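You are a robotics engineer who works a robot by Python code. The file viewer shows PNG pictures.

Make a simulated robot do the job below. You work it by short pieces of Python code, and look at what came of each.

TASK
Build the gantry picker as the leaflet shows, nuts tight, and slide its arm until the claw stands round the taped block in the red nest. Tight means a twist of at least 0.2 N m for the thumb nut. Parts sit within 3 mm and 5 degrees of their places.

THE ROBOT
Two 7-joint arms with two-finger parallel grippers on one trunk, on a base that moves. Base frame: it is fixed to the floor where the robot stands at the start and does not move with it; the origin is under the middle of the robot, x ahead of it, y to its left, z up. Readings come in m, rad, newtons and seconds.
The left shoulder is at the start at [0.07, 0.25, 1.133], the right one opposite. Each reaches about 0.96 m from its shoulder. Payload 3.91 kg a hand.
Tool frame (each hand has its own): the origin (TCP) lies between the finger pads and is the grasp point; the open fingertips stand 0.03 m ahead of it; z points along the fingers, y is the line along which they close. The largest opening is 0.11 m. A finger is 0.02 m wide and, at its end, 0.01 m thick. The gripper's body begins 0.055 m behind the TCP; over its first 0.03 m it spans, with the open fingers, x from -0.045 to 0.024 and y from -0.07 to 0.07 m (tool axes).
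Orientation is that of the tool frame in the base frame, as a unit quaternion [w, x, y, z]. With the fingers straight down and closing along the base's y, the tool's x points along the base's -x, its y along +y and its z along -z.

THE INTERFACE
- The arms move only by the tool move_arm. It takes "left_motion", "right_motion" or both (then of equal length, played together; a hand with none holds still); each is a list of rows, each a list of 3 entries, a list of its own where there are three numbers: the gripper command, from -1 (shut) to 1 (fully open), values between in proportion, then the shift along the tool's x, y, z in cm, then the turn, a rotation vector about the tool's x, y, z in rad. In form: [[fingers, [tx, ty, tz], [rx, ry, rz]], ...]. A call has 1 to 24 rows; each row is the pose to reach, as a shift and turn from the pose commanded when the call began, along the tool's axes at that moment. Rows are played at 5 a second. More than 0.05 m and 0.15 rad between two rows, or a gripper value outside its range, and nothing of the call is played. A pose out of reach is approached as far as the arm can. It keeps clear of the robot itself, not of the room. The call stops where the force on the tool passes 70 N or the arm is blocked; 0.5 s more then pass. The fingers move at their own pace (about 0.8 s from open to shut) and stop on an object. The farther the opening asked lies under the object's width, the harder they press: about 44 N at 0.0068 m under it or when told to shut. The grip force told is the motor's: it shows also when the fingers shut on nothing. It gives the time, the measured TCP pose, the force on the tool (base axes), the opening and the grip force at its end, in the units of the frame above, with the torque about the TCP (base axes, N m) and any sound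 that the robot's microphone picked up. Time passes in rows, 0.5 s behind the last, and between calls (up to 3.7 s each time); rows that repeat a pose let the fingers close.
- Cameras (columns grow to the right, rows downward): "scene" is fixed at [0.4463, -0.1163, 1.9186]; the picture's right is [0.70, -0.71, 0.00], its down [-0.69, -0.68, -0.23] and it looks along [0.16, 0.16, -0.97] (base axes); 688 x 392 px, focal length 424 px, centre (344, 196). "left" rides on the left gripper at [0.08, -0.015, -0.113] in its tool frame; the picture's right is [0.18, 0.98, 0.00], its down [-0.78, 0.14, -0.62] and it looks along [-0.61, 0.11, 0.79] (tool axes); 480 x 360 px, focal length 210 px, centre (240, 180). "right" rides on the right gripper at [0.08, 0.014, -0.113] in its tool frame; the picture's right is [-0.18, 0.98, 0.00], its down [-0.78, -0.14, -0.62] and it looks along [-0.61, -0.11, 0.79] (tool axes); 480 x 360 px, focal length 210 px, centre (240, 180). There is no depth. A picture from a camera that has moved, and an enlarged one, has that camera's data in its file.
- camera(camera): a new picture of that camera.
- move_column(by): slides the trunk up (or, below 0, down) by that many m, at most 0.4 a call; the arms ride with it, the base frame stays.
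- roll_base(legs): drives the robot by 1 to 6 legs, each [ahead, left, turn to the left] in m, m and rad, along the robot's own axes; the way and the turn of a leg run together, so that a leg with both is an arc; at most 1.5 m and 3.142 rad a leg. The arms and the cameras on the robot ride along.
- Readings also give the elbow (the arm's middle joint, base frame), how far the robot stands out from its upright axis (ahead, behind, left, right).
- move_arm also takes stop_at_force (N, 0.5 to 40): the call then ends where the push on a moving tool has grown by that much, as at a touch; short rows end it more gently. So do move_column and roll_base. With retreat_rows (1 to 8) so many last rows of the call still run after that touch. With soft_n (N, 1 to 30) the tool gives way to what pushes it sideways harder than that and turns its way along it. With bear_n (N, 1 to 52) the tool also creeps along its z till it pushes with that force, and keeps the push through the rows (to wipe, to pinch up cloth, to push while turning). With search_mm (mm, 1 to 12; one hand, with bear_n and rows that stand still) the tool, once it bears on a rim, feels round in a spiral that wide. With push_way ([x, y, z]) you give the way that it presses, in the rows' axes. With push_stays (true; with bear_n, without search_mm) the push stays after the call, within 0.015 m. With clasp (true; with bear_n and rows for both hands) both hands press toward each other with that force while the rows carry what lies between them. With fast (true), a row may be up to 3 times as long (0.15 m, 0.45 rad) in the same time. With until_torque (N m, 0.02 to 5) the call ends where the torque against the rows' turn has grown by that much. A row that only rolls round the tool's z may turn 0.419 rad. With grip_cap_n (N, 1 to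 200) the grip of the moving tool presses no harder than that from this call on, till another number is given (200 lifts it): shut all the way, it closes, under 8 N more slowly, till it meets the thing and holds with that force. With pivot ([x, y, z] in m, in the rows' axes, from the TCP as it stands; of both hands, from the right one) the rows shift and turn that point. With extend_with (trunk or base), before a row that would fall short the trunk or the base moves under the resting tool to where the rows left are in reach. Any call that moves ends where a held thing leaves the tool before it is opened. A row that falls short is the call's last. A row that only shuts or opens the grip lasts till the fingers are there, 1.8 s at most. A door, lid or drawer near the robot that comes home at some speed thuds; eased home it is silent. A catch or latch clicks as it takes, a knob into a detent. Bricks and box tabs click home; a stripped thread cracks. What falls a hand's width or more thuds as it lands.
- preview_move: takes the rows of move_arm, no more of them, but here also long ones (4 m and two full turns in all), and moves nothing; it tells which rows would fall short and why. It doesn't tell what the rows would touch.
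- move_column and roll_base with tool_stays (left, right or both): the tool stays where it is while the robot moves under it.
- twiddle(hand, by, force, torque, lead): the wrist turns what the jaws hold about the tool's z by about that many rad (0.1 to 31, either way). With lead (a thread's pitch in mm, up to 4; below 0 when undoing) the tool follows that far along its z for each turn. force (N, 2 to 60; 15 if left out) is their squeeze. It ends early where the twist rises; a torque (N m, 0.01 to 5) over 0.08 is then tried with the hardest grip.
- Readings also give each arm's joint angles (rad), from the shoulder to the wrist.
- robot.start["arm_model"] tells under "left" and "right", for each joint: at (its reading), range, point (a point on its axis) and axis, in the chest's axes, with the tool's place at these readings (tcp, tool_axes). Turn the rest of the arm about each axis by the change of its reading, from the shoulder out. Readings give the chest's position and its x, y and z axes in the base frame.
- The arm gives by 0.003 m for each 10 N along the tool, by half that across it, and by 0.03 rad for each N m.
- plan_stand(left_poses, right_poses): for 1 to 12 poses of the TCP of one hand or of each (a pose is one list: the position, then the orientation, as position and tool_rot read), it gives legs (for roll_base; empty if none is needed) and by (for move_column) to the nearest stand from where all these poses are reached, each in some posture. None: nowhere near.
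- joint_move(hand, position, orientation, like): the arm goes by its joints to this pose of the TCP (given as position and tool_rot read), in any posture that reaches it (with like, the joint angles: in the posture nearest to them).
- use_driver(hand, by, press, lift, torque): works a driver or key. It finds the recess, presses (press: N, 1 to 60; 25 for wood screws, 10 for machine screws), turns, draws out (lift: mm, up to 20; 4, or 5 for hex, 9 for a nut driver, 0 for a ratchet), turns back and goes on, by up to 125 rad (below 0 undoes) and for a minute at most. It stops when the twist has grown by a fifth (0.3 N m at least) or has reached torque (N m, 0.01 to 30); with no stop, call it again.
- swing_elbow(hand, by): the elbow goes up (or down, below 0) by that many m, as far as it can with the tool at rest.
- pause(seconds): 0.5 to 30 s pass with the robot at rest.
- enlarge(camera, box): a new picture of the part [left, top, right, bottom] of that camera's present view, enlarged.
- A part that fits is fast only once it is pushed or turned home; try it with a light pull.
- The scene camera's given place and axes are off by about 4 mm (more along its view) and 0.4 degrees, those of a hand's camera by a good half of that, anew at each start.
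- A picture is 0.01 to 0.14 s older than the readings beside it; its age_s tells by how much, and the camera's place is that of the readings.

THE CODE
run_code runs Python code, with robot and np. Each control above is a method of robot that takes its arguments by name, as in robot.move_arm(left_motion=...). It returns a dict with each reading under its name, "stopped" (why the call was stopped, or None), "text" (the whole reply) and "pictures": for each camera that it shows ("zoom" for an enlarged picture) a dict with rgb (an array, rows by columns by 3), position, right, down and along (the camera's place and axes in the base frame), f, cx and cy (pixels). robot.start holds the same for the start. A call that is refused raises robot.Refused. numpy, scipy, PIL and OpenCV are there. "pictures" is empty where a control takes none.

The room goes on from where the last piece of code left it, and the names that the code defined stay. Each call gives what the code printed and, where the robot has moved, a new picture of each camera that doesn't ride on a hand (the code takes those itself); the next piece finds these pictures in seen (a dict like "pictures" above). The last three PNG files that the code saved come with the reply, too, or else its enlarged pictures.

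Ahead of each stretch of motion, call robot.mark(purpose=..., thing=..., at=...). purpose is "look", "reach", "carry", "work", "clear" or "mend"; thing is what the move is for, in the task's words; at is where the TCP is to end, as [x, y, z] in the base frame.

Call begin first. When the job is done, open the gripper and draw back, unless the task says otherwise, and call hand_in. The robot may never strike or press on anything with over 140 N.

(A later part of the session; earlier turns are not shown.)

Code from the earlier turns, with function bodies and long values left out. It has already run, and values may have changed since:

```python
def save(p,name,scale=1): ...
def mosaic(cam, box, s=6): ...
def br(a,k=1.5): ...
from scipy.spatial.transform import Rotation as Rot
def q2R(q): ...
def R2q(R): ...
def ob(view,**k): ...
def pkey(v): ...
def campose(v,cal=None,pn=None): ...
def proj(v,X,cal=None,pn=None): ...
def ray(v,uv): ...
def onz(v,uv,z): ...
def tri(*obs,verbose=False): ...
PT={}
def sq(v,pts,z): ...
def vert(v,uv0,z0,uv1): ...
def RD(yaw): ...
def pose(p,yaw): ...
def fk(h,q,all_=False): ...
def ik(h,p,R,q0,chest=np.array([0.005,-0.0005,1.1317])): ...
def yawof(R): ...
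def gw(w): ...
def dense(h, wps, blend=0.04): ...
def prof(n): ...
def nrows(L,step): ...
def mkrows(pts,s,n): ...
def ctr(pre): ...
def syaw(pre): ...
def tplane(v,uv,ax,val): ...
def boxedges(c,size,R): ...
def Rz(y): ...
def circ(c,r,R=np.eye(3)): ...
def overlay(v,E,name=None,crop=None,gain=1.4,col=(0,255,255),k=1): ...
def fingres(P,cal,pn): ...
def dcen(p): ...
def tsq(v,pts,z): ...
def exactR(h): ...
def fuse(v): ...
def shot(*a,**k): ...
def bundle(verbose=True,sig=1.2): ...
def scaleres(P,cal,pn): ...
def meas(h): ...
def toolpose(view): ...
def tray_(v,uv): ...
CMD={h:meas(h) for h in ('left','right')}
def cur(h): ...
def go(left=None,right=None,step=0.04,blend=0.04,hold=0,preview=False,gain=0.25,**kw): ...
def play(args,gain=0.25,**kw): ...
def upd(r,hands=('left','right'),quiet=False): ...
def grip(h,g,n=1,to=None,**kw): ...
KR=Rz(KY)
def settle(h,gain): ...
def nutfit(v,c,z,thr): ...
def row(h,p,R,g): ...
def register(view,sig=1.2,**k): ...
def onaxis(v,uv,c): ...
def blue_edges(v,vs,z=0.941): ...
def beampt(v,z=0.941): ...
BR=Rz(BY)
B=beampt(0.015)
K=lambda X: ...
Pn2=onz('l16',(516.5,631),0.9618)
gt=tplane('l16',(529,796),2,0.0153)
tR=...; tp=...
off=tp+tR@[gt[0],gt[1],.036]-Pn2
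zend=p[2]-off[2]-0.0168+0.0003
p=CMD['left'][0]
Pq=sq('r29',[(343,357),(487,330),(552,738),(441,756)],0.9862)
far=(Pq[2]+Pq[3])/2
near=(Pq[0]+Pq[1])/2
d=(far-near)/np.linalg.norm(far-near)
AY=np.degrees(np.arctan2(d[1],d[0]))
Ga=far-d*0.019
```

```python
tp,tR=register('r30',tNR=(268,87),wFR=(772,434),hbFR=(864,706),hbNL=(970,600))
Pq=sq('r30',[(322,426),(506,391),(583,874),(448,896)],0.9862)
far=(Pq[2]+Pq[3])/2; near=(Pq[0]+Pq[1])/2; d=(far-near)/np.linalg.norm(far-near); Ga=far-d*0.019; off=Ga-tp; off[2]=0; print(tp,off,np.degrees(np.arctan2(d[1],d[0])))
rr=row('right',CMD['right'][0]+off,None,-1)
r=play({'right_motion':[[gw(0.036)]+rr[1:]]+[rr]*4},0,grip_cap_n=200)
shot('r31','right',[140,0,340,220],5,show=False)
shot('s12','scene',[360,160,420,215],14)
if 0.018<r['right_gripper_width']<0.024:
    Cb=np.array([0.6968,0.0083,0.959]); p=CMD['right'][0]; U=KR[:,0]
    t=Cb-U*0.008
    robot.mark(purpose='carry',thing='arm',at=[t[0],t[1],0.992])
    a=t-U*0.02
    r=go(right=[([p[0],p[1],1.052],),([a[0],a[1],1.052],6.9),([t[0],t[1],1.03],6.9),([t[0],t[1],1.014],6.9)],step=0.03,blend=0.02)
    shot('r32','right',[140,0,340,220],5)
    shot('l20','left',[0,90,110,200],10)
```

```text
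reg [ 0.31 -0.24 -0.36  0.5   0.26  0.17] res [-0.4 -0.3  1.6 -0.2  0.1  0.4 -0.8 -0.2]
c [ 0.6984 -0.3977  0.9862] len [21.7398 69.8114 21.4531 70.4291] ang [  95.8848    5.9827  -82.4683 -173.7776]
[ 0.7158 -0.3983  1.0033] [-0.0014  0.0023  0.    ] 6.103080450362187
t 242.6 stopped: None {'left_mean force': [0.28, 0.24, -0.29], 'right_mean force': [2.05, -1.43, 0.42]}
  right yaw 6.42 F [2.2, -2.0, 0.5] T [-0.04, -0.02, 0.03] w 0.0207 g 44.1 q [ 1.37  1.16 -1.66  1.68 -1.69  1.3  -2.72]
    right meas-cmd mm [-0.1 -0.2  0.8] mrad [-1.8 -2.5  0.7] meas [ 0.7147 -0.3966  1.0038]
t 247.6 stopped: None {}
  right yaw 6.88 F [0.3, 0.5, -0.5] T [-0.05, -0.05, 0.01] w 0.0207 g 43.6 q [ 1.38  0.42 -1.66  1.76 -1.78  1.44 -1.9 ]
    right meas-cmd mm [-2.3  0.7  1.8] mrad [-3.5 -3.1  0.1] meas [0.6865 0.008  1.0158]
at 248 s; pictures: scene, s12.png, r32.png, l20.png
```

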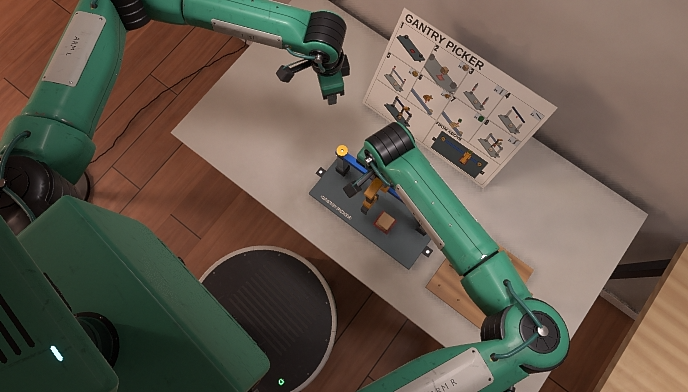

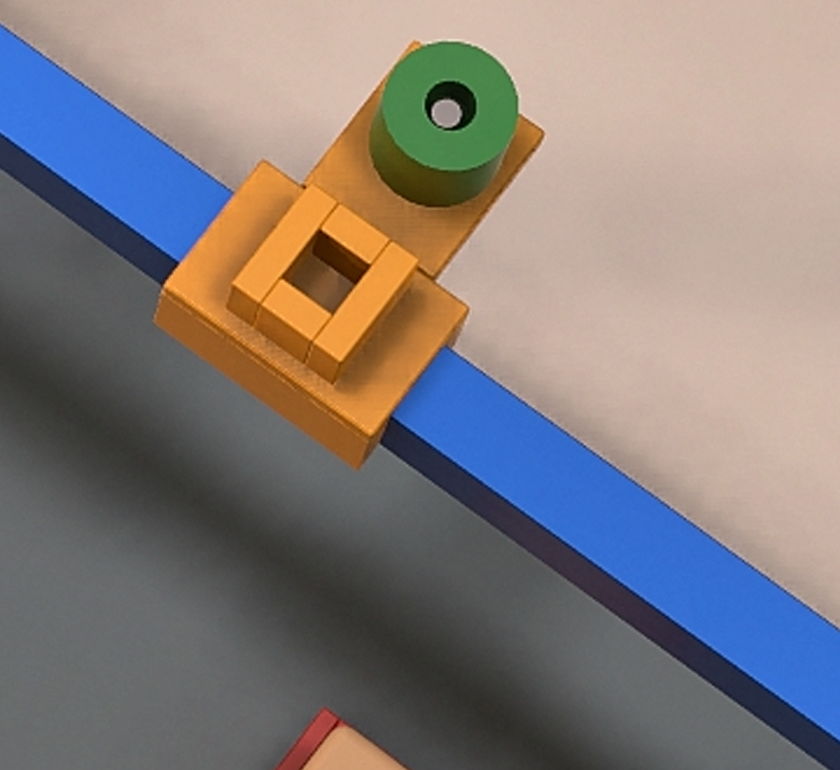

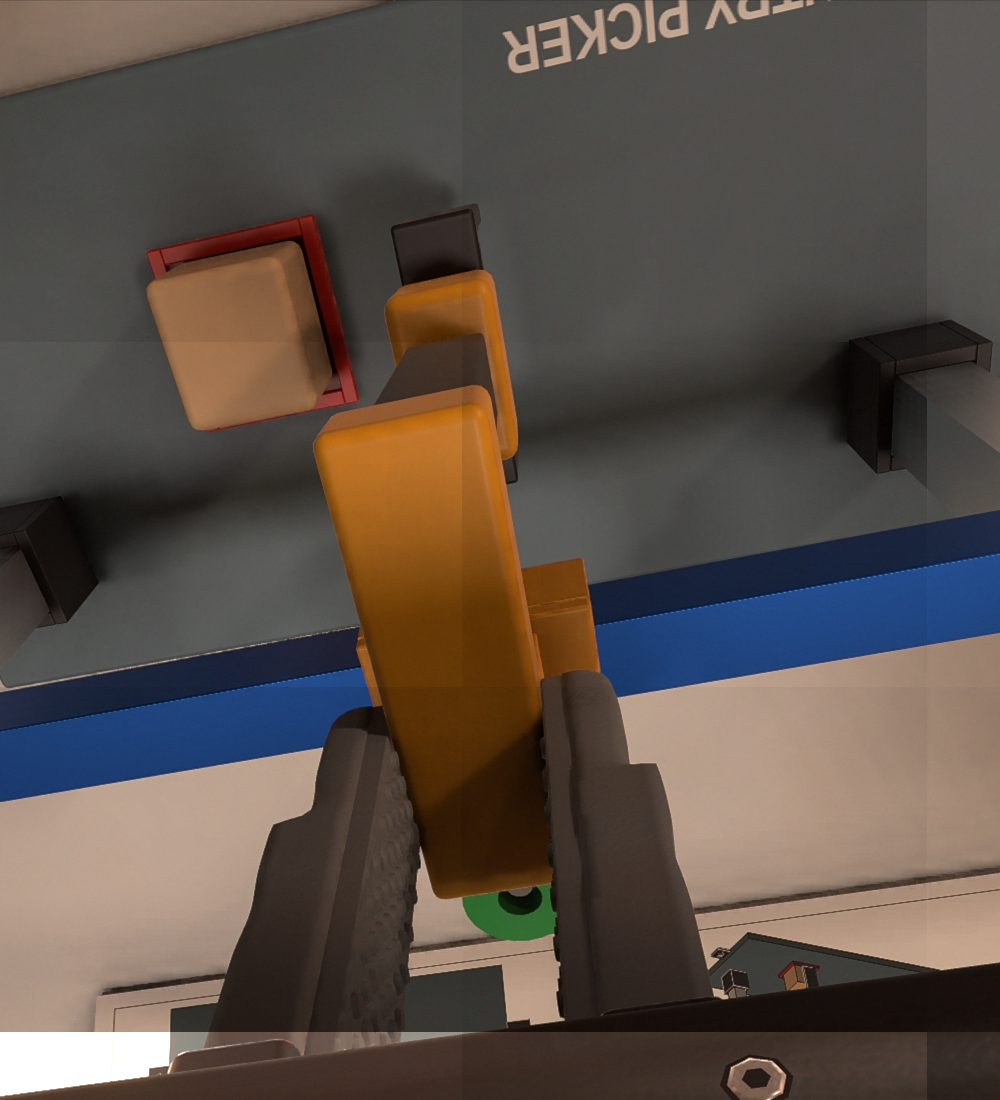

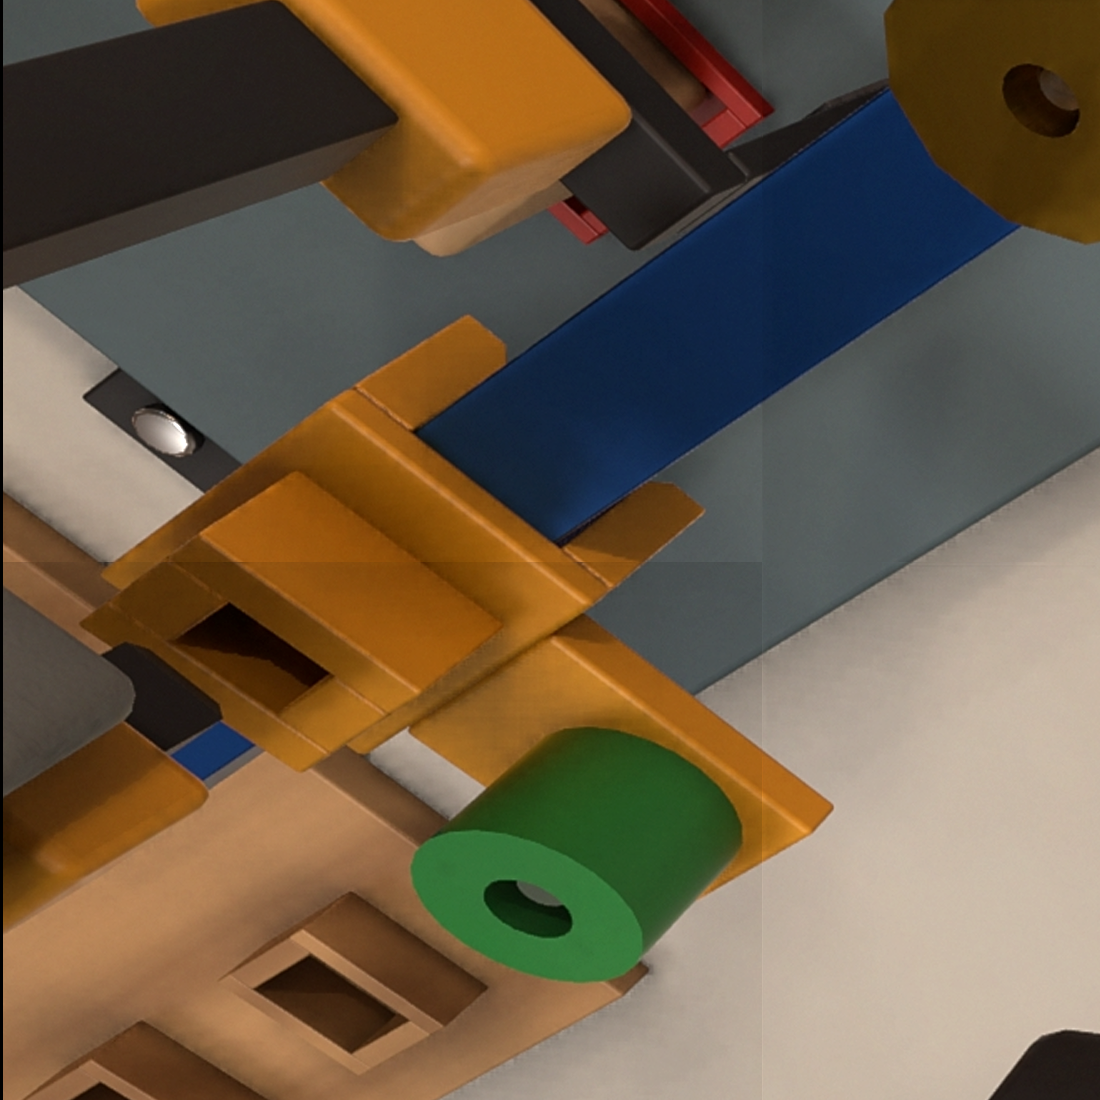

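```python
tp,tR=register('r32',nNR=(147,253),nNL=(315,214),nFL=(357,402),LNR=(880,363),LFR=(878,473),LNL=(993,342),RFL=(66,622)); print(tp,tR[:,2],CMD['right'][0],CMD['right'][1][:,2])
register('l20',scR=(162,432),nFL=(766,116),nFR=(589,243))
H=sq('s12',[(281,278),(321,229),(372,266),(333,315)],0.9594).mean(0); print('hole s12',K(H),'before',K(onz('s11',(320,279),.959)))
print('hole l20',[K(onz('l20',u,.9594)) for u in [(174,640),(230,602),(331,675),(282,713)]])
def onv(view,uv,v0):
    p,d=ray(view,uv); n=BR[:,1]; return p+d*((B+n*v0-p)@n)/(d@n)
zb=tp[2]-0.0173
Pq=sq('r32',[(310,441),(492,402),(571,880),(435,901)],zb); far=(Pq[2]+Pq[3])/2; near=(Pq[0]+Pq[1])/2; d=(far-near)/np.linalg.norm(far-near); print('bar yaw',np.degrees(np.arctan2(d[1],d[0])),'far',K(far),'peg',K(far-d*0.0112))
pv=K(far-d*0.0112)[1]/1e3
print('peg l20',[K(onv('l20',u,pv+w)) for u,w in [((126,642),.005),((149,646),.004),((219,708),.004),((219,722),.005),((167,753),.005)]],'bar end',K(onv('l20',(211,792),pv+.011)))
print('roof r32',K(onz('r32',(592,608),.9462)),K(onz('r32',(356,646),.9462)))
print('claw',tplane('r31',(0,0),2,.1)*0,[K(onz('r32',u,zb-.135)) for u in [(390,227),(473,208)]])
```

```text
reg [ 0.22 -0.47  0.64  0.4   0.44  0.01] res [ 0.4 -0.7 -1.4 -0.1  1.7 -1.   0.1  0.7 -1.5  0.5 -0.6 -0.7  2.1  0.6]
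[0.6865 0.0083 1.015 ] [ 0.0027 -0.0031 -1.    ] [0.6865 0.0075 1.0158] [ 0.0008 -0.0009 -1.    ]
reg [ 0.48 -0.3   0.23  0.27  1.03  0.35] res [-0.1  0.3  0.1 -0.8  0.5  0.2]
c [0.698  0.0082 0.9594] len [10.973  10.6299 10.8523 10.744 ] ang [   5.5978  -82.9718 -173.819    97.6604]
hole s12 [ 1.1  -1.45 18.4 ] before [-0.47 -1.24 18.  ]
hole l20 [array([-4. , -6.7, 18.4]), array([-3.84,  3.4 , 18.4 ]), array([ 6.63,  3.72, 18.4 ]), array([ 6.97, -5.96, 18.4 ])]
c [0.6703 0.0069 0.9977] len [21.841  69.8501 21.7216 69.7896] ang [  97.6544    6.2976  -82.4982 -173.6054]
bar yaw 6.346043309490501 far [ 8.36  0.23 56.71] peg [-2.84  0.4  56.71]
peg l20 [array([-5.45,  5.4 , 30.62]), array([-4.2 ,  4.4 , 28.77]), array([ 3.53,  4.4 , 29.82]), array([ 4.56,  5.4 , 31.82]), array([ 4.31,  5.4 , 37.88])] bar end [ 9.12 11.4  42.77]
roof r32 [-13.05  20.8    5.2 ] [-13.94 -23.13   5.2 ]
claw [ 0. -0.  0.] [array([-70.13,  -9.32, -78.29]), array([-70.14,   8.82, -78.29])]
at 248 s; pictures: none, as the robot has not moved
```

```python
p=CMD['right'][0]+BR@[0.0008,-0.0013,-0.008]; Rn=Rz(0.55)@CMD['right'][1]
r=go(right=[(p,Rn)],step=0.006,gain=0)
shot('l21','left',[0,110,80,185],12,gain=1.8)
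shot('r33','right',[140,0,340,220],5);
```

```text
t 248.4 stopped: None {}
  right yaw 7.45 F [0.0, -0.1, -0.5] T [0.02, -0.03, 0.0] w 0.0207 g 43.7 q [ 1.37  0.42 -1.67  1.75 -1.79  1.43 -1.92]
    right meas-cmd mm [ 0.6 -0.2 -0.1] mrad [-2.7 -1.6  0.5] meas [0.688  0.0061 1.0078]
at 248 s; pictures: scene, l21.png, r33.png
```

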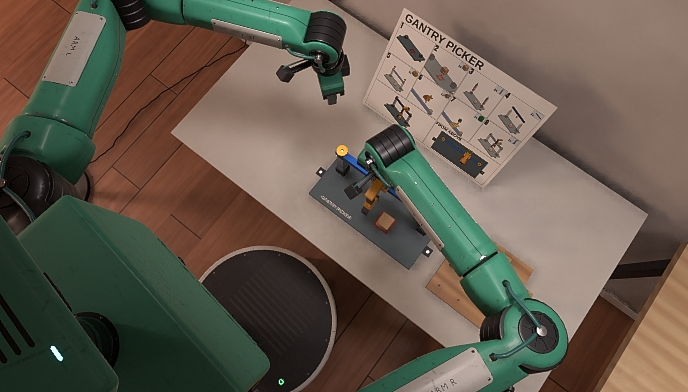

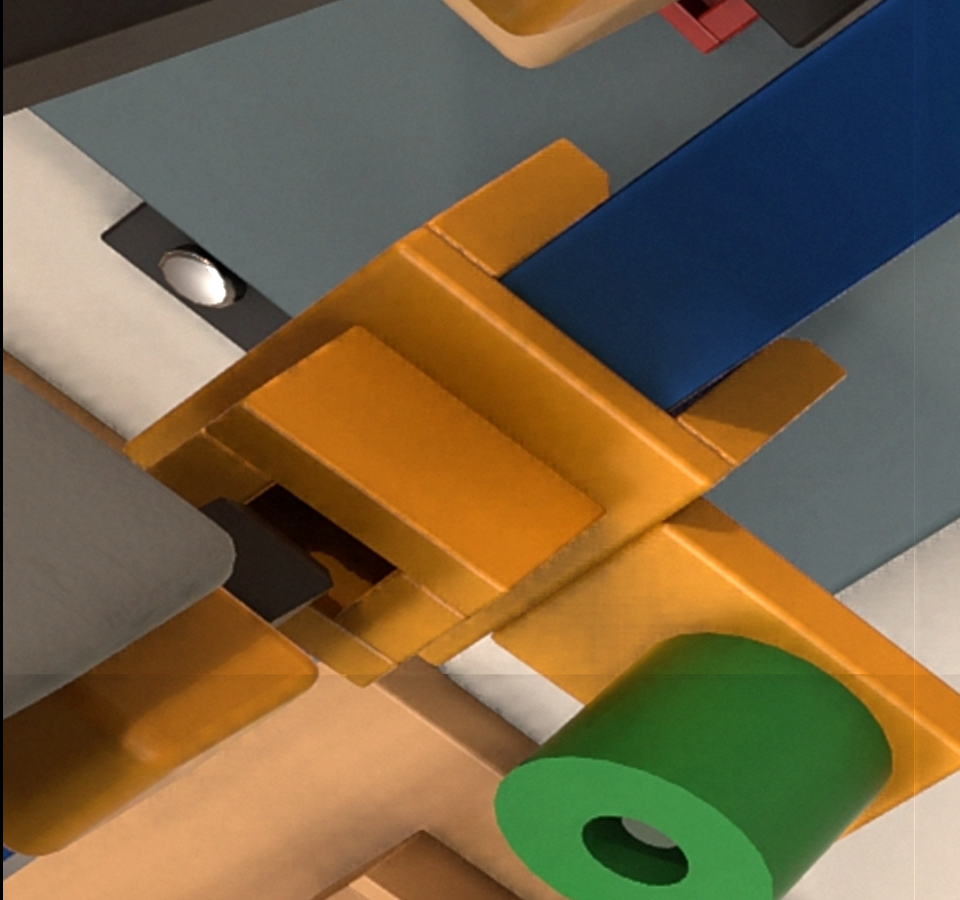

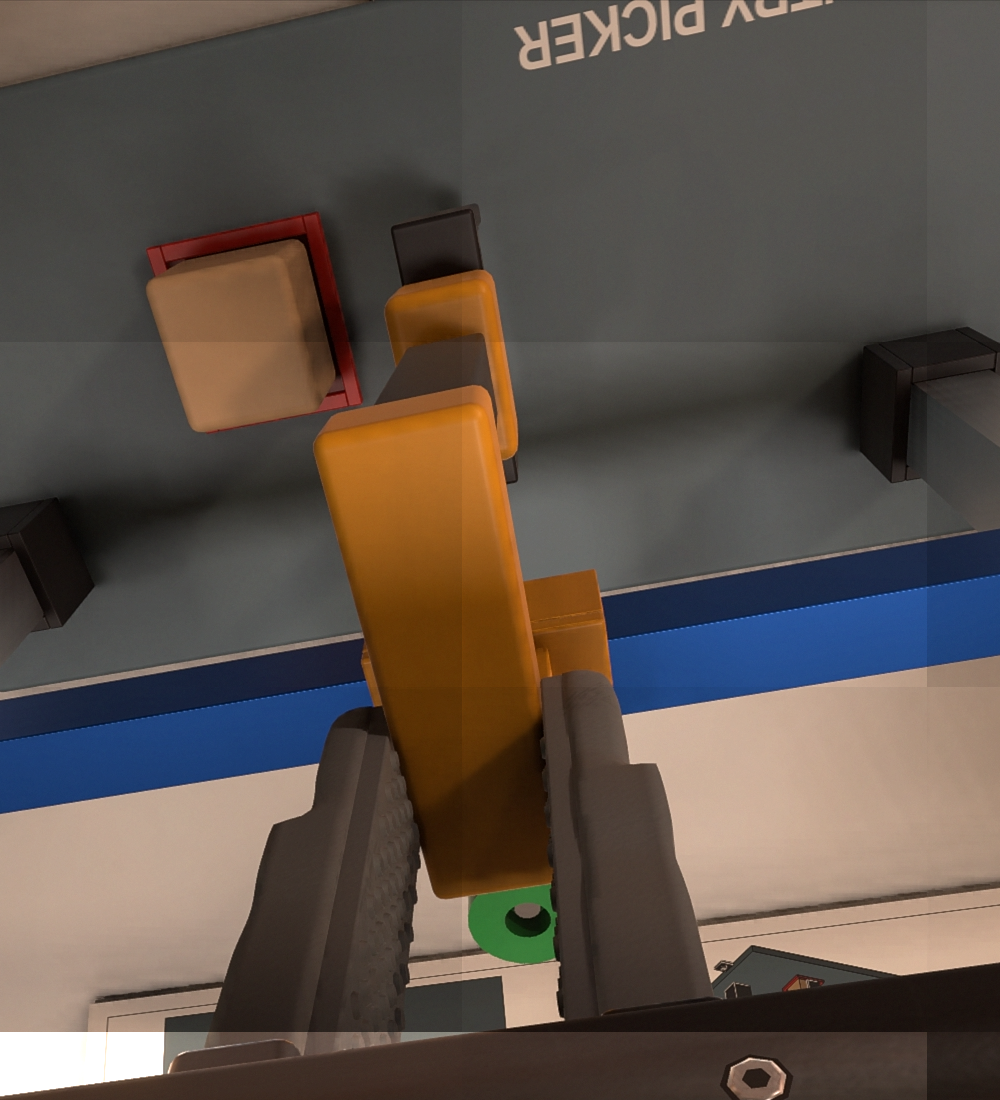

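```python
tp,tR=register('r33',nNR=(146,249),nNL=(319,212),nFL=(362,404),LNR=(897,370),LFR=(893,482),RFL=(61,627))
register('l21',scR=(195,277),nFR=(706,54))
hl=np.mean([K(onz('l21',u,.9594)) for u in [(275,483),(399,570)]],0)
zb=tp[2]-0.0173
Pq=sq('r33',[(310,441),(492,402),(571,880),(435,901)],zb); far=(Pq[2]+Pq[3])/2; pv=K(far)[1]/1e3
pg=np.mean([K(onv('l21',u,pv+w)) for u,w in [((217,497),.005),((241,501),.004),((330,573),.004),((331,588),.005)]],0)
rf=(K(onz('r33',(604,621),.9462))+K(onz('r33',(360,659),.9462)))/2
print('hole edge',hl,'peg',pg,'peg v',pv,'roof',rf)
du=(hl[0]-0.4-pg[0])/1e3; dv=rf[1]/1e3-pv; print(du,dv)
if abs(du)<0.0012 and abs(dv)<0.0012:
    p=CMD['right'][0]
    r=go(right=[(p+BR@[du,dv,-0.002],),(p+BR@[du,dv,-0.005],),(p+BR@[du-0.001,dv,-0.011],),(p+BR@[du-0.001,dv,-0.026],)],step=0.003,blend=0.001,stop_at_force=14)
    shot('l22','left',[0,90,110,200],9,gain=1.8)
    shot('r34','right',[140,0,340,220],5)
```

```text
reg [ 0.17 -0.73  0.28  0.92  0.08  0.61] res [ 0.9 -0.4 -1.  -1.   0.3 -0.9  0.2  0.6 -1.5  0.6  1.5 -0. ]
reg [ 0.73 -0.38  0.19  0.19  1.08  0.05] res [-0.6  1.8  1.2 -1.9]
c [0.6713 0.0048 0.9897] len [21.8516 69.8185 21.717  69.7557] ang [  98.1849    6.8336  -81.973  -173.0569]
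hole edge [ 1.405  3.635 18.4  ] peg [-0.0975  2.82   22.23  ] peg v -0.0016799999999999999 roof [-13.535  -1.52    5.2  ]
0.0011024999999999995 0.00015999999999999847
t 250.8 stopped: stopped in row 10 (right hand): the force on the tool changed by as much as was asked; the commanded pose now lies on the row's line, as far along as the tool got {'heard': 'snap', 'stopped in row 10 (right hand)': "the force on the tool changed by as much as was asked; the commanded pose now lies on the row's line, as far along as the tool got"}
  right yaw 7.45 F [-1.5, -1.3, 2.2] T [-0.01, 0.12, -0.09] w 0.0207 g 43.6 q [ 1.35  0.41 -1.68  1.73 -1.8   1.41 -1.92]
    right meas-cmd mm [ 0.8  1.3 12.2] mrad [-2.   4.  -1.2] meas [0.6883 0.0079 0.994 ]
at 251 s; pictures: scene, l22.png, r34.png
```

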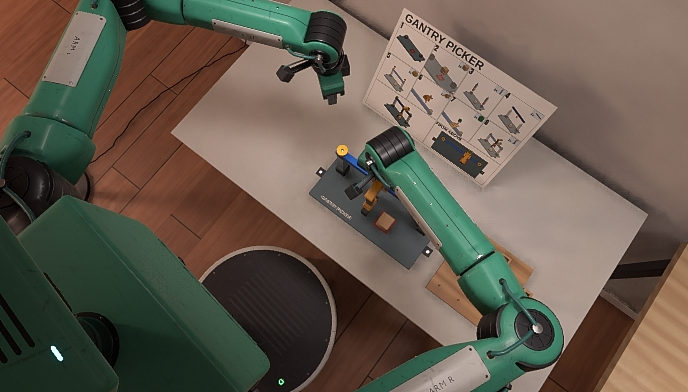

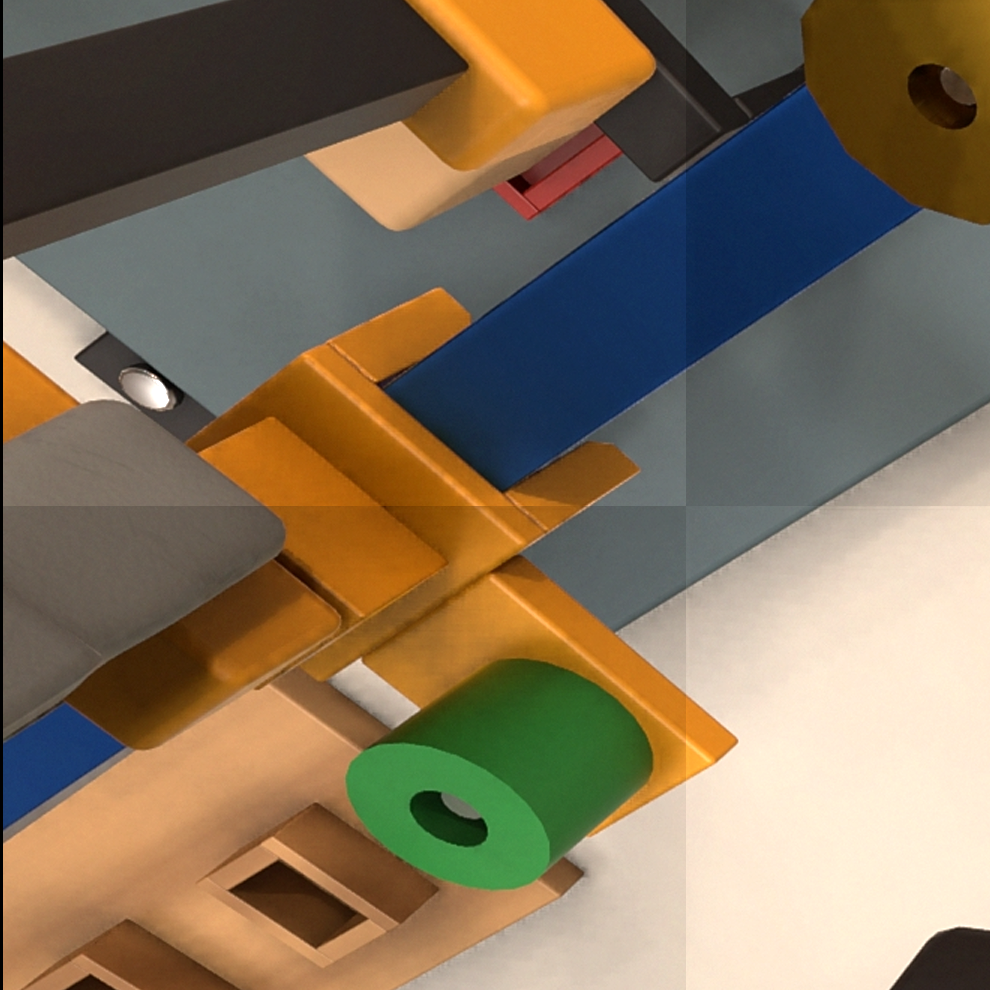

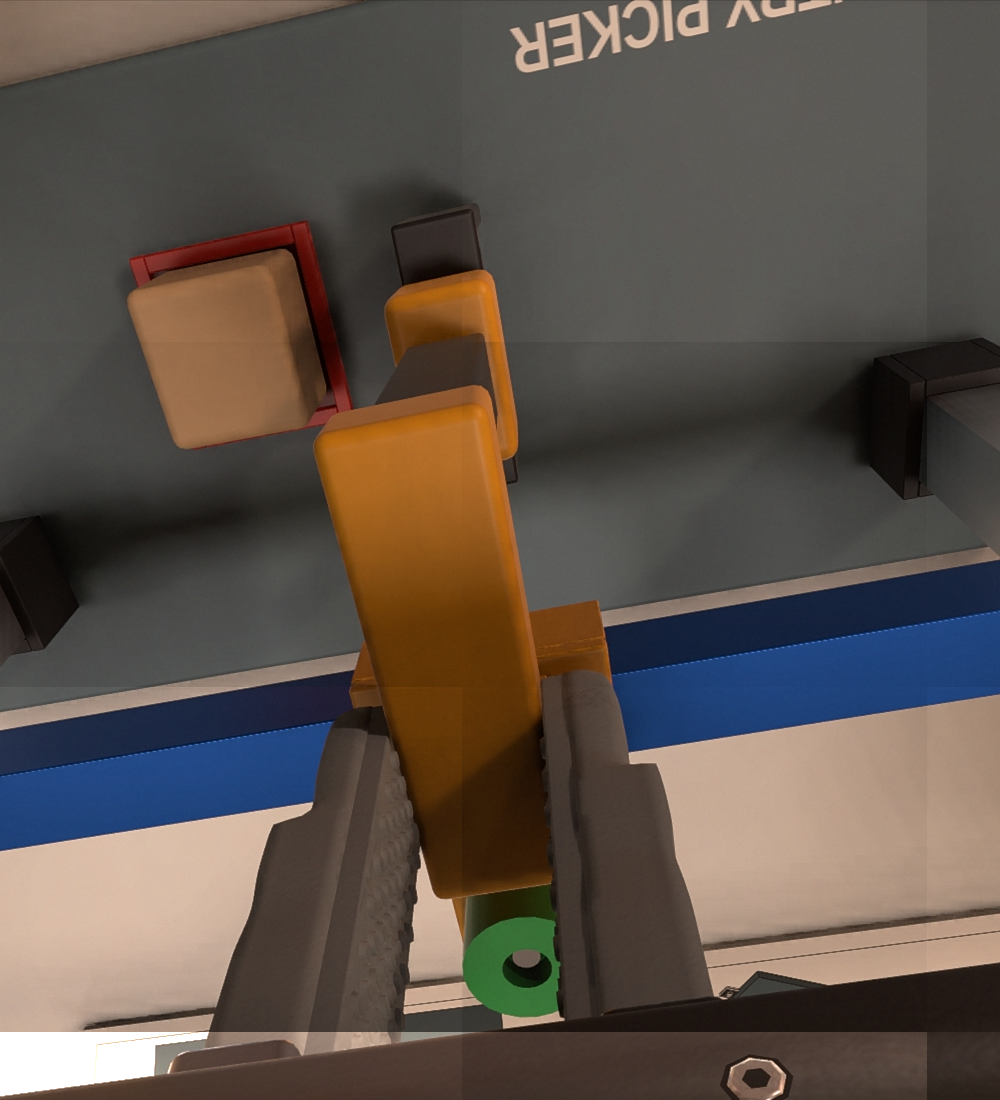

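```python
shot('l23','left',[0,30,130,150],10,gain=2.2)
shot('s13','scene',[350,175,410,240],14,gain=2);
```

```text
at 251 s; pictures: l23.png, s13.png
```

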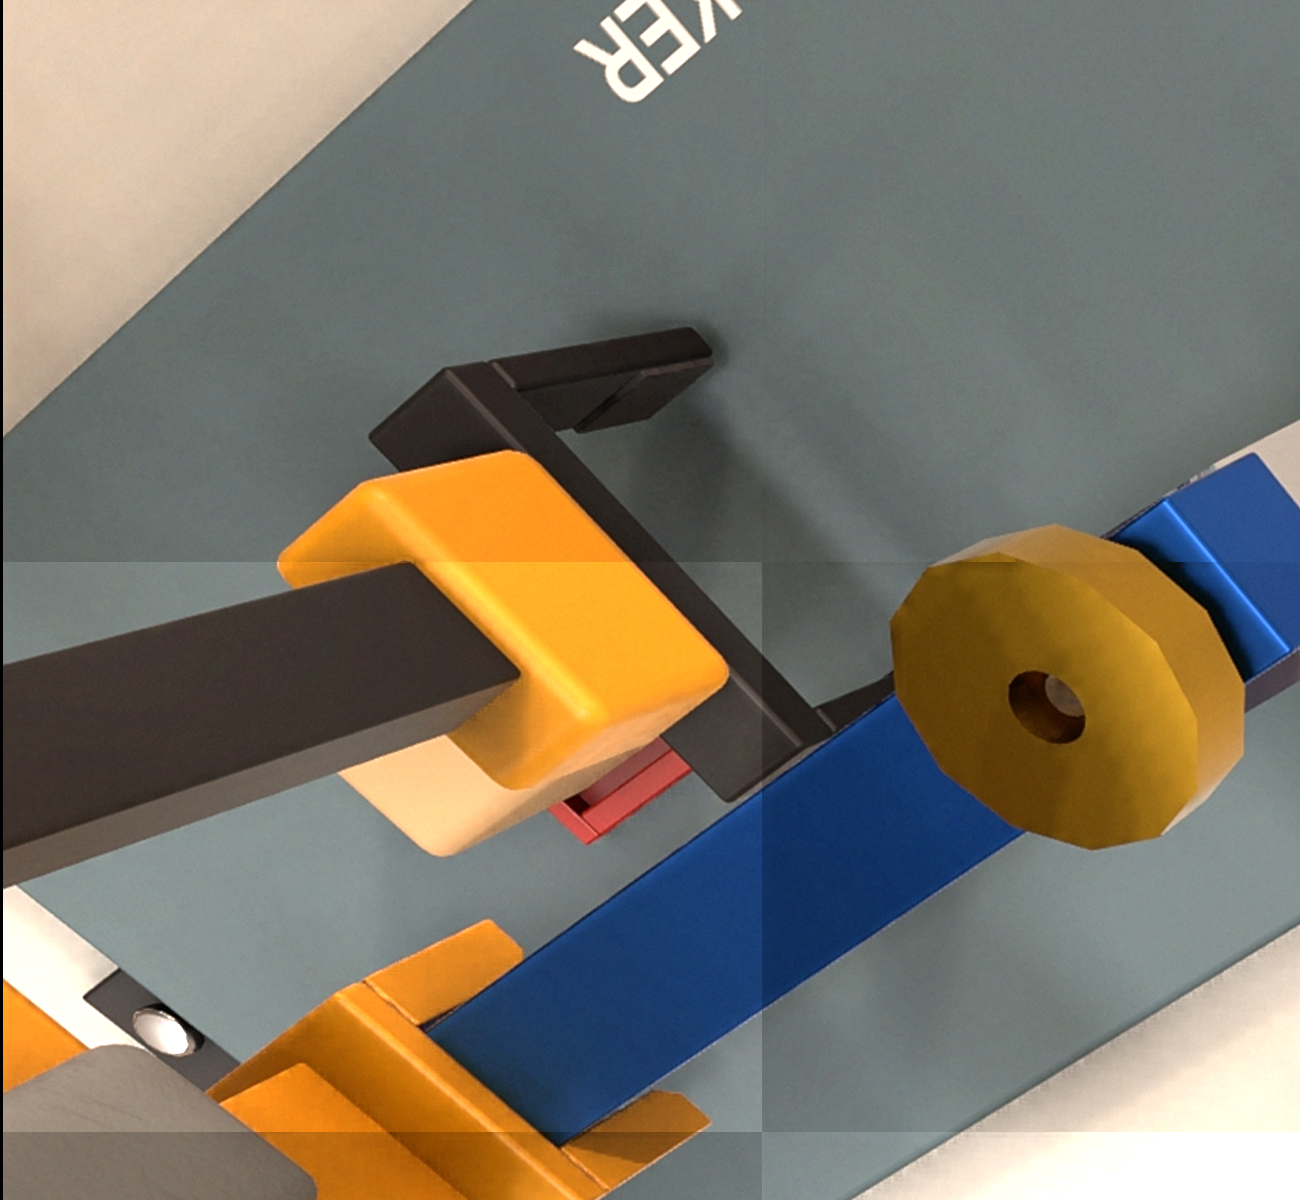

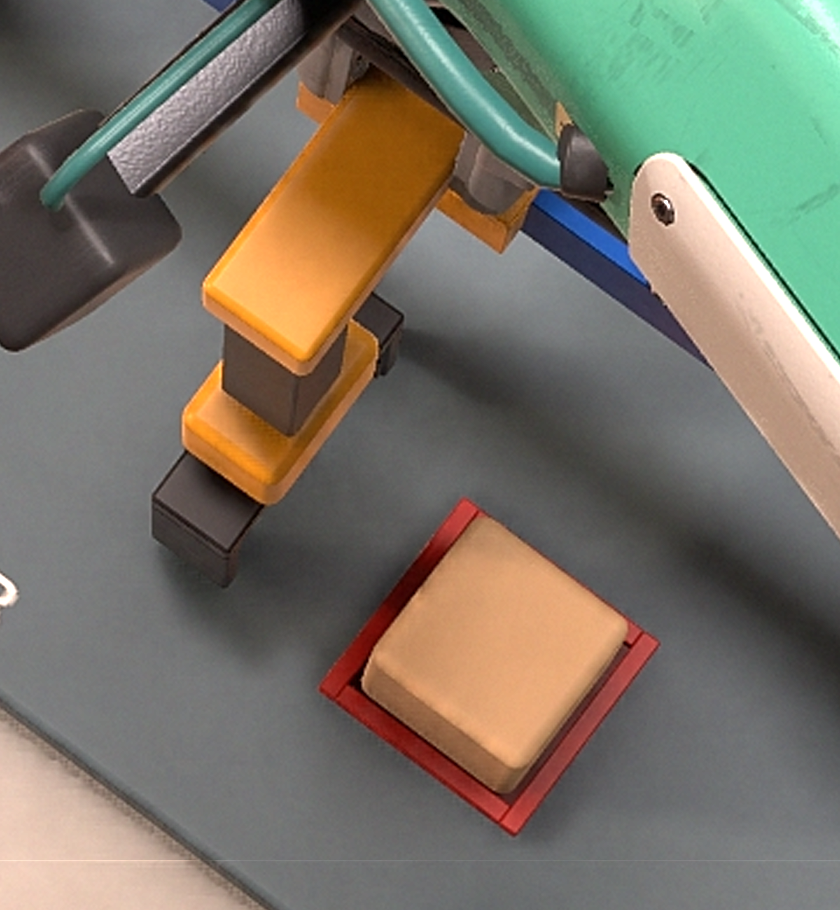

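```python
register('l23',scR=(163,1031),nFR=(589,844))
tp,tR=register('r34',nNR=(129,259),nNL=(308,221),LNR=(910,381),LFR=(905,499),RFL=(42,648)); print(K(tp),tR[:,2])
print('yoke NL top',K(tri(('l23',(446,367)),('s13',(153,492)),('r34',(473,208)),verbose=True)))
print('yoke NR top',K(tri(('l23',(368,438)),('s13',(228,548)),('r34',(390,227)),verbose=True)))
print('yoke FR top',K(tri(('l23',(728,802)),('s13',(405,315)),verbose=True)))
print('yoke FL top',K(tri(('l23',(801,748)),('r34',(518,483)),verbose=True)))
print('tip NL',K(tri(('l23',(694,326)),('s13',(151,535)),verbose=True)))
v0=K(tri(('l23',(446,367)),('s13',(153,492)),('r34',(473,208))))[1]/1e3
print('tip',[K(onv('l23',u,v0)) for u in [(694,326),(714,352),(714,358)]])
print('column',[K(onv('l23',u,v0-.001)) for u in [(413,561),(3,665),(521,676),(3,852)]])
print('nest',K(ctr('n')),'block',[K(onz('s13',u,.8262)) for u in [(366,657),(480,513),(632,622),(515,771)]])
```

```text
reg [ 0.6  -0.24  0.28  0.09  1.07  0.25] res [-0.5  1.   1.  -1.1]
reg [-0.46 -0.46  0.53  0.6  -0.75  0.31] res [ 0.6 -0.9 -1.1 -2.1 -0.4  2.  -1.7 -0.2  2.2  0.6]
[-8.78 -1.11 52.28] [-0.0039 -0.0032 -1.    ]
miss mm [np.float64(0.25), np.float64(0.49), np.float64(0.25)]
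yoke NL top [-69.62   7.32 -96.92]
miss mm [np.float64(0.19), np.float64(0.35), np.float64(0.34)]
yoke NR top [-69.52 -10.32 -96.97]
miss mm [np.float64(0.09), np.float64(0.09)]
yoke FR top [-14.41 -10.22 -94.8 ]
miss mm [np.float64(0.15), np.float64(0.15)]
yoke FL top [-14.35   7.38 -93.42]
miss mm [np.float64(0.08), np.float64(0.08)]
tip NL [ -67.45    6.87 -145.16]
tip [array([ -67.24,    7.32, -144.47]), array([ -63.42,    7.32, -143.74]), array([ -62.69,    7.32, -142.7 ])]
column [array([-51.2 ,   6.32, -67.5 ]), array([-54.3 ,   6.32, -14.01]), array([-35.78,   6.32, -65.85]), array([-39.28,   6.32,   4.16])]
nest [ -48.26  -59.71 -146.96] block [array([ -67.04,  -41.67, -114.8 ]), array([ -32.  ,  -42.49, -114.8 ]), array([ -31.59,  -77.34, -114.8 ]), array([ -67.57,  -76.45, -114.8 ])]
at 251 s; pictures: none, as the robot has not moved
```

```python
p=CMD['right'][0]; Rn=Rot.from_rotvec(BR[:,1]*np.radians(3.2)).as_matrix()@CMD['right'][1]
e=p+BR@[0.0022,-0.058,0]
robot.mark(purpose='work',thing='arm',at=list(e))
r=go(right=[(p+BR@[0.0022,-0.012,0.0002],Rn),(p+BR@[0.0022,-0.024,0.0002],Rn)],step=0.005,blend=0.003,stop_at_force=8)
shot('l24','left',[0,30,130,180],8,gain=2.2)
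shot('r35','right',[140,0,340,220],5);
```

```text
t 252.7 stopped: None {}
  right yaw 7.58 F [0.1, 1.8, 2.2] T [0.01, 0.08, 0.03] w 0.0207 g 44.2 q [ 1.35  0.46 -1.67  1.71 -1.75  1.42 -2.  ]
    right meas-cmd mm [ 0.3 -1.1 -0.5] mrad [ 4.8 -3.5  4.6] meas [ 0.6938 -0.0168  0.9938]
at 253 s; pictures: scene, l24.png, r35.png
```

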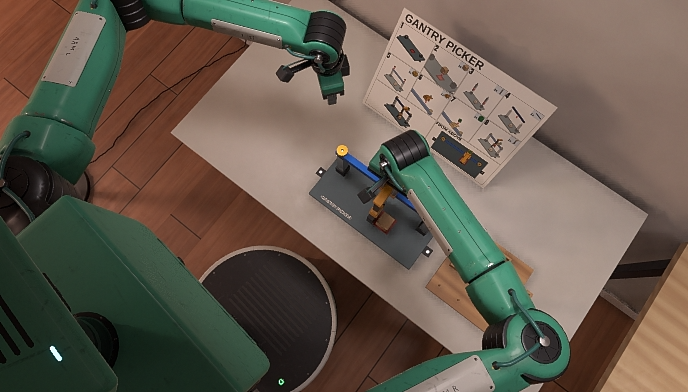

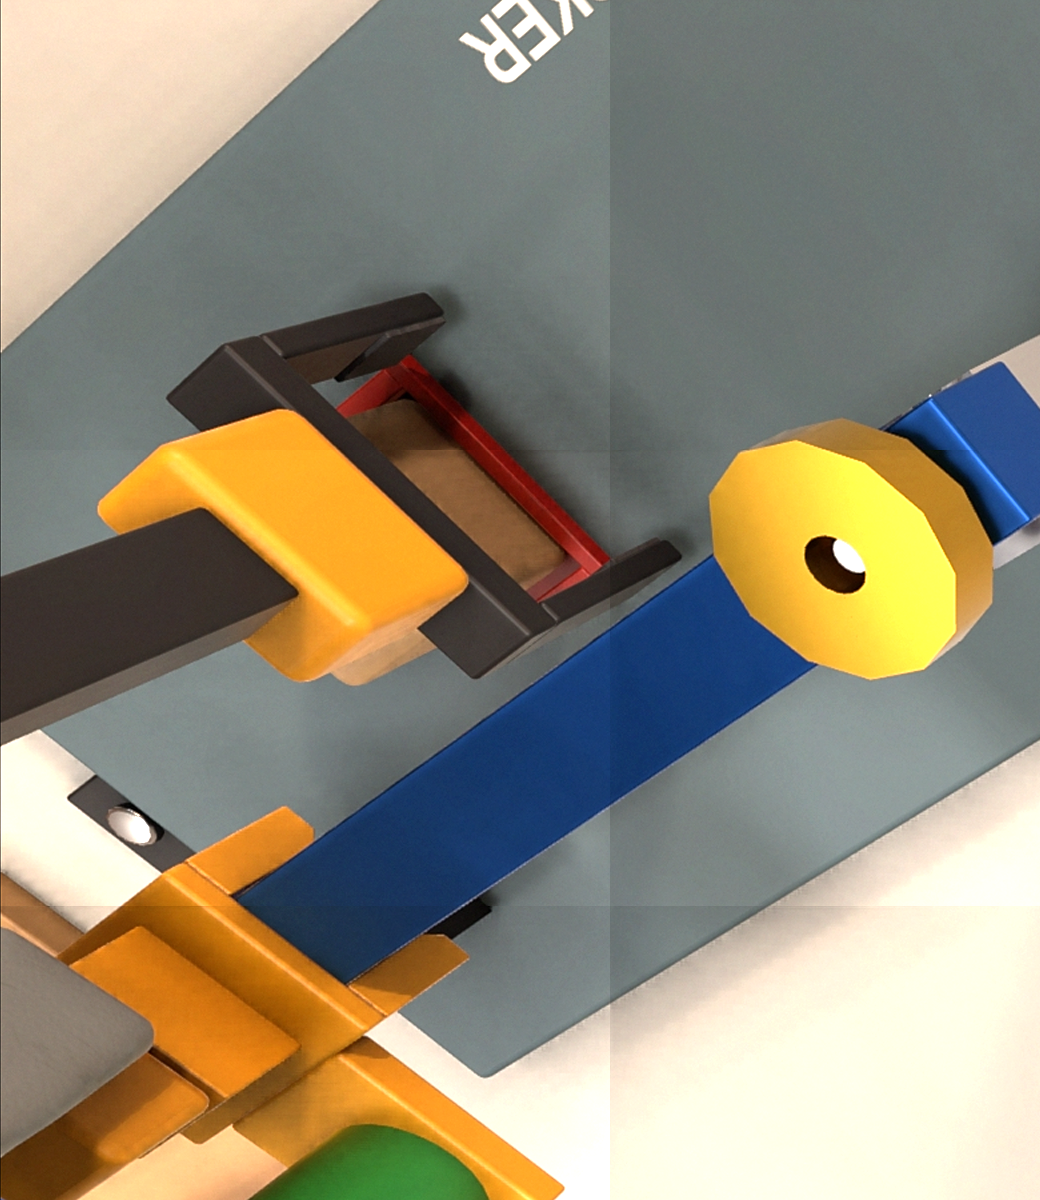

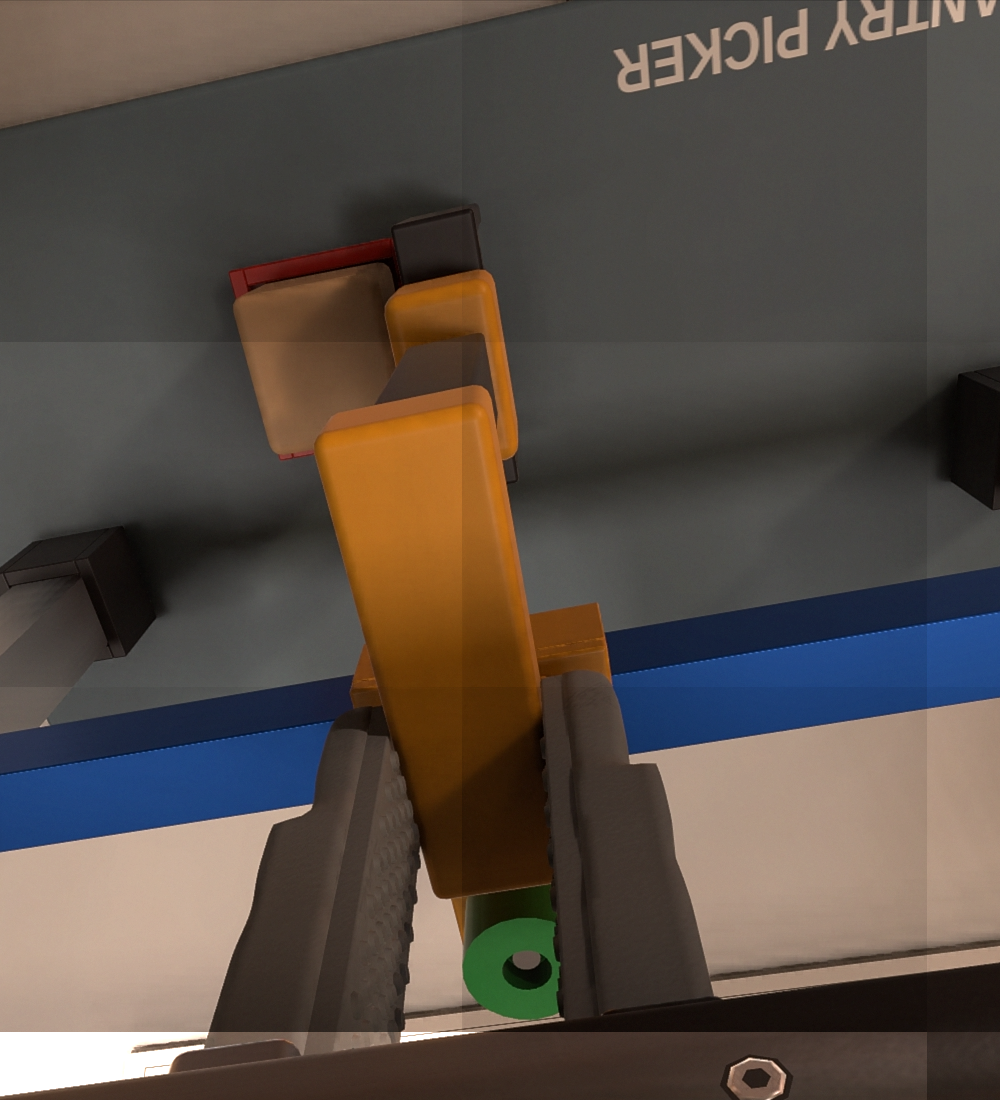

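```python
register('l24',scR=(131,825),pFR=(485,1078),nNL=(407,356))
tp,tR=register('r35',nNR=(228,272),nFR=(281,460),RNL=(90,558),RNR=(4,573),RFL=(126,655),LFR=(995,509)); print(K(tp))
a=K(tri(('l24',(225,345)),('r35',(473,208)),verbose=True)); b=K(tri(('l24',(165,401)),('r35',(390,227)),verbose=True)); print(a,b)
tips=[K(onv('l24',u,a[1]/1e3)) for u in [(426,291),(445,320),(657,537),(683,556)]]; print(tips)
rf=(K(onz('r35',(608,652),.945))+K(onz('r35',(350,697),.945)))/2; print('roof',rf)
vnow=((a[1]+b[1])/2+rf[1])/2; dv=(-59.6-vnow)/1e3; print(dv)
if tips[1][0]<-68.5 and tips[2][0]>-30.5 and min(t[2] for t in tips)>-145.5:
    r=go(right=[(CMD['right'][0]+BR@[0,dv,0],)],step=0.005,stop_at_force=6)
    shot('l25','left',[0,30,130,180],8,gain=2.2)
    shot('r36','right',[140,0,340,220],5)
    shot('s14','scene',[360,175,420,240],14,gain=2)
```

```text
reg [-0.06 -0.21 -0.07  0.85  1.36 -0.59] res [ 2.2  0.3  0.4  0.3 -2.2 -0.7]
reg [ 0.13 -0.05 -0.62  0.09 -1.03  0.83] res [  4.2  -0.1   2.7  -0.6   1.4  -1.1 -10.2   1.3   3.4   0.3  -1.4   0.1]
[ -6.61 -25.66  53.22]
miss mm [np.float64(0.09), np.float64(0.09)]
miss mm [np.float64(0.06), np.float64(0.06)]
[-75.19 -16.88 -93.26] [-75.   -34.89 -93.58]
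[array([ -75.32,  -16.88, -140.99]), array([ -70.12,  -16.88, -139.05]), array([ -24.78,  -16.88, -139.49]), array([ -19.88,  -16.88, -141.27])]
roof [-12.35 -25.57   4.  ]
-0.0338725
t 254.8 stopped: None {}
  right yaw 7.58 F [-0.4, 0.9, 3.1] T [-0.03, 0.02, -0.02] w 0.0207 g 44.0 q [ 1.35  0.53 -1.67  1.74 -1.75  1.42 -2.05]
    right meas-cmd mm [-0.3 -1.1 -0.7] mrad [-0.2 -1.6 -0.5] meas [ 0.6975 -0.0507  0.9934]
at 255 s; pictures: scene, l25.png, r36.png, s14.png
```

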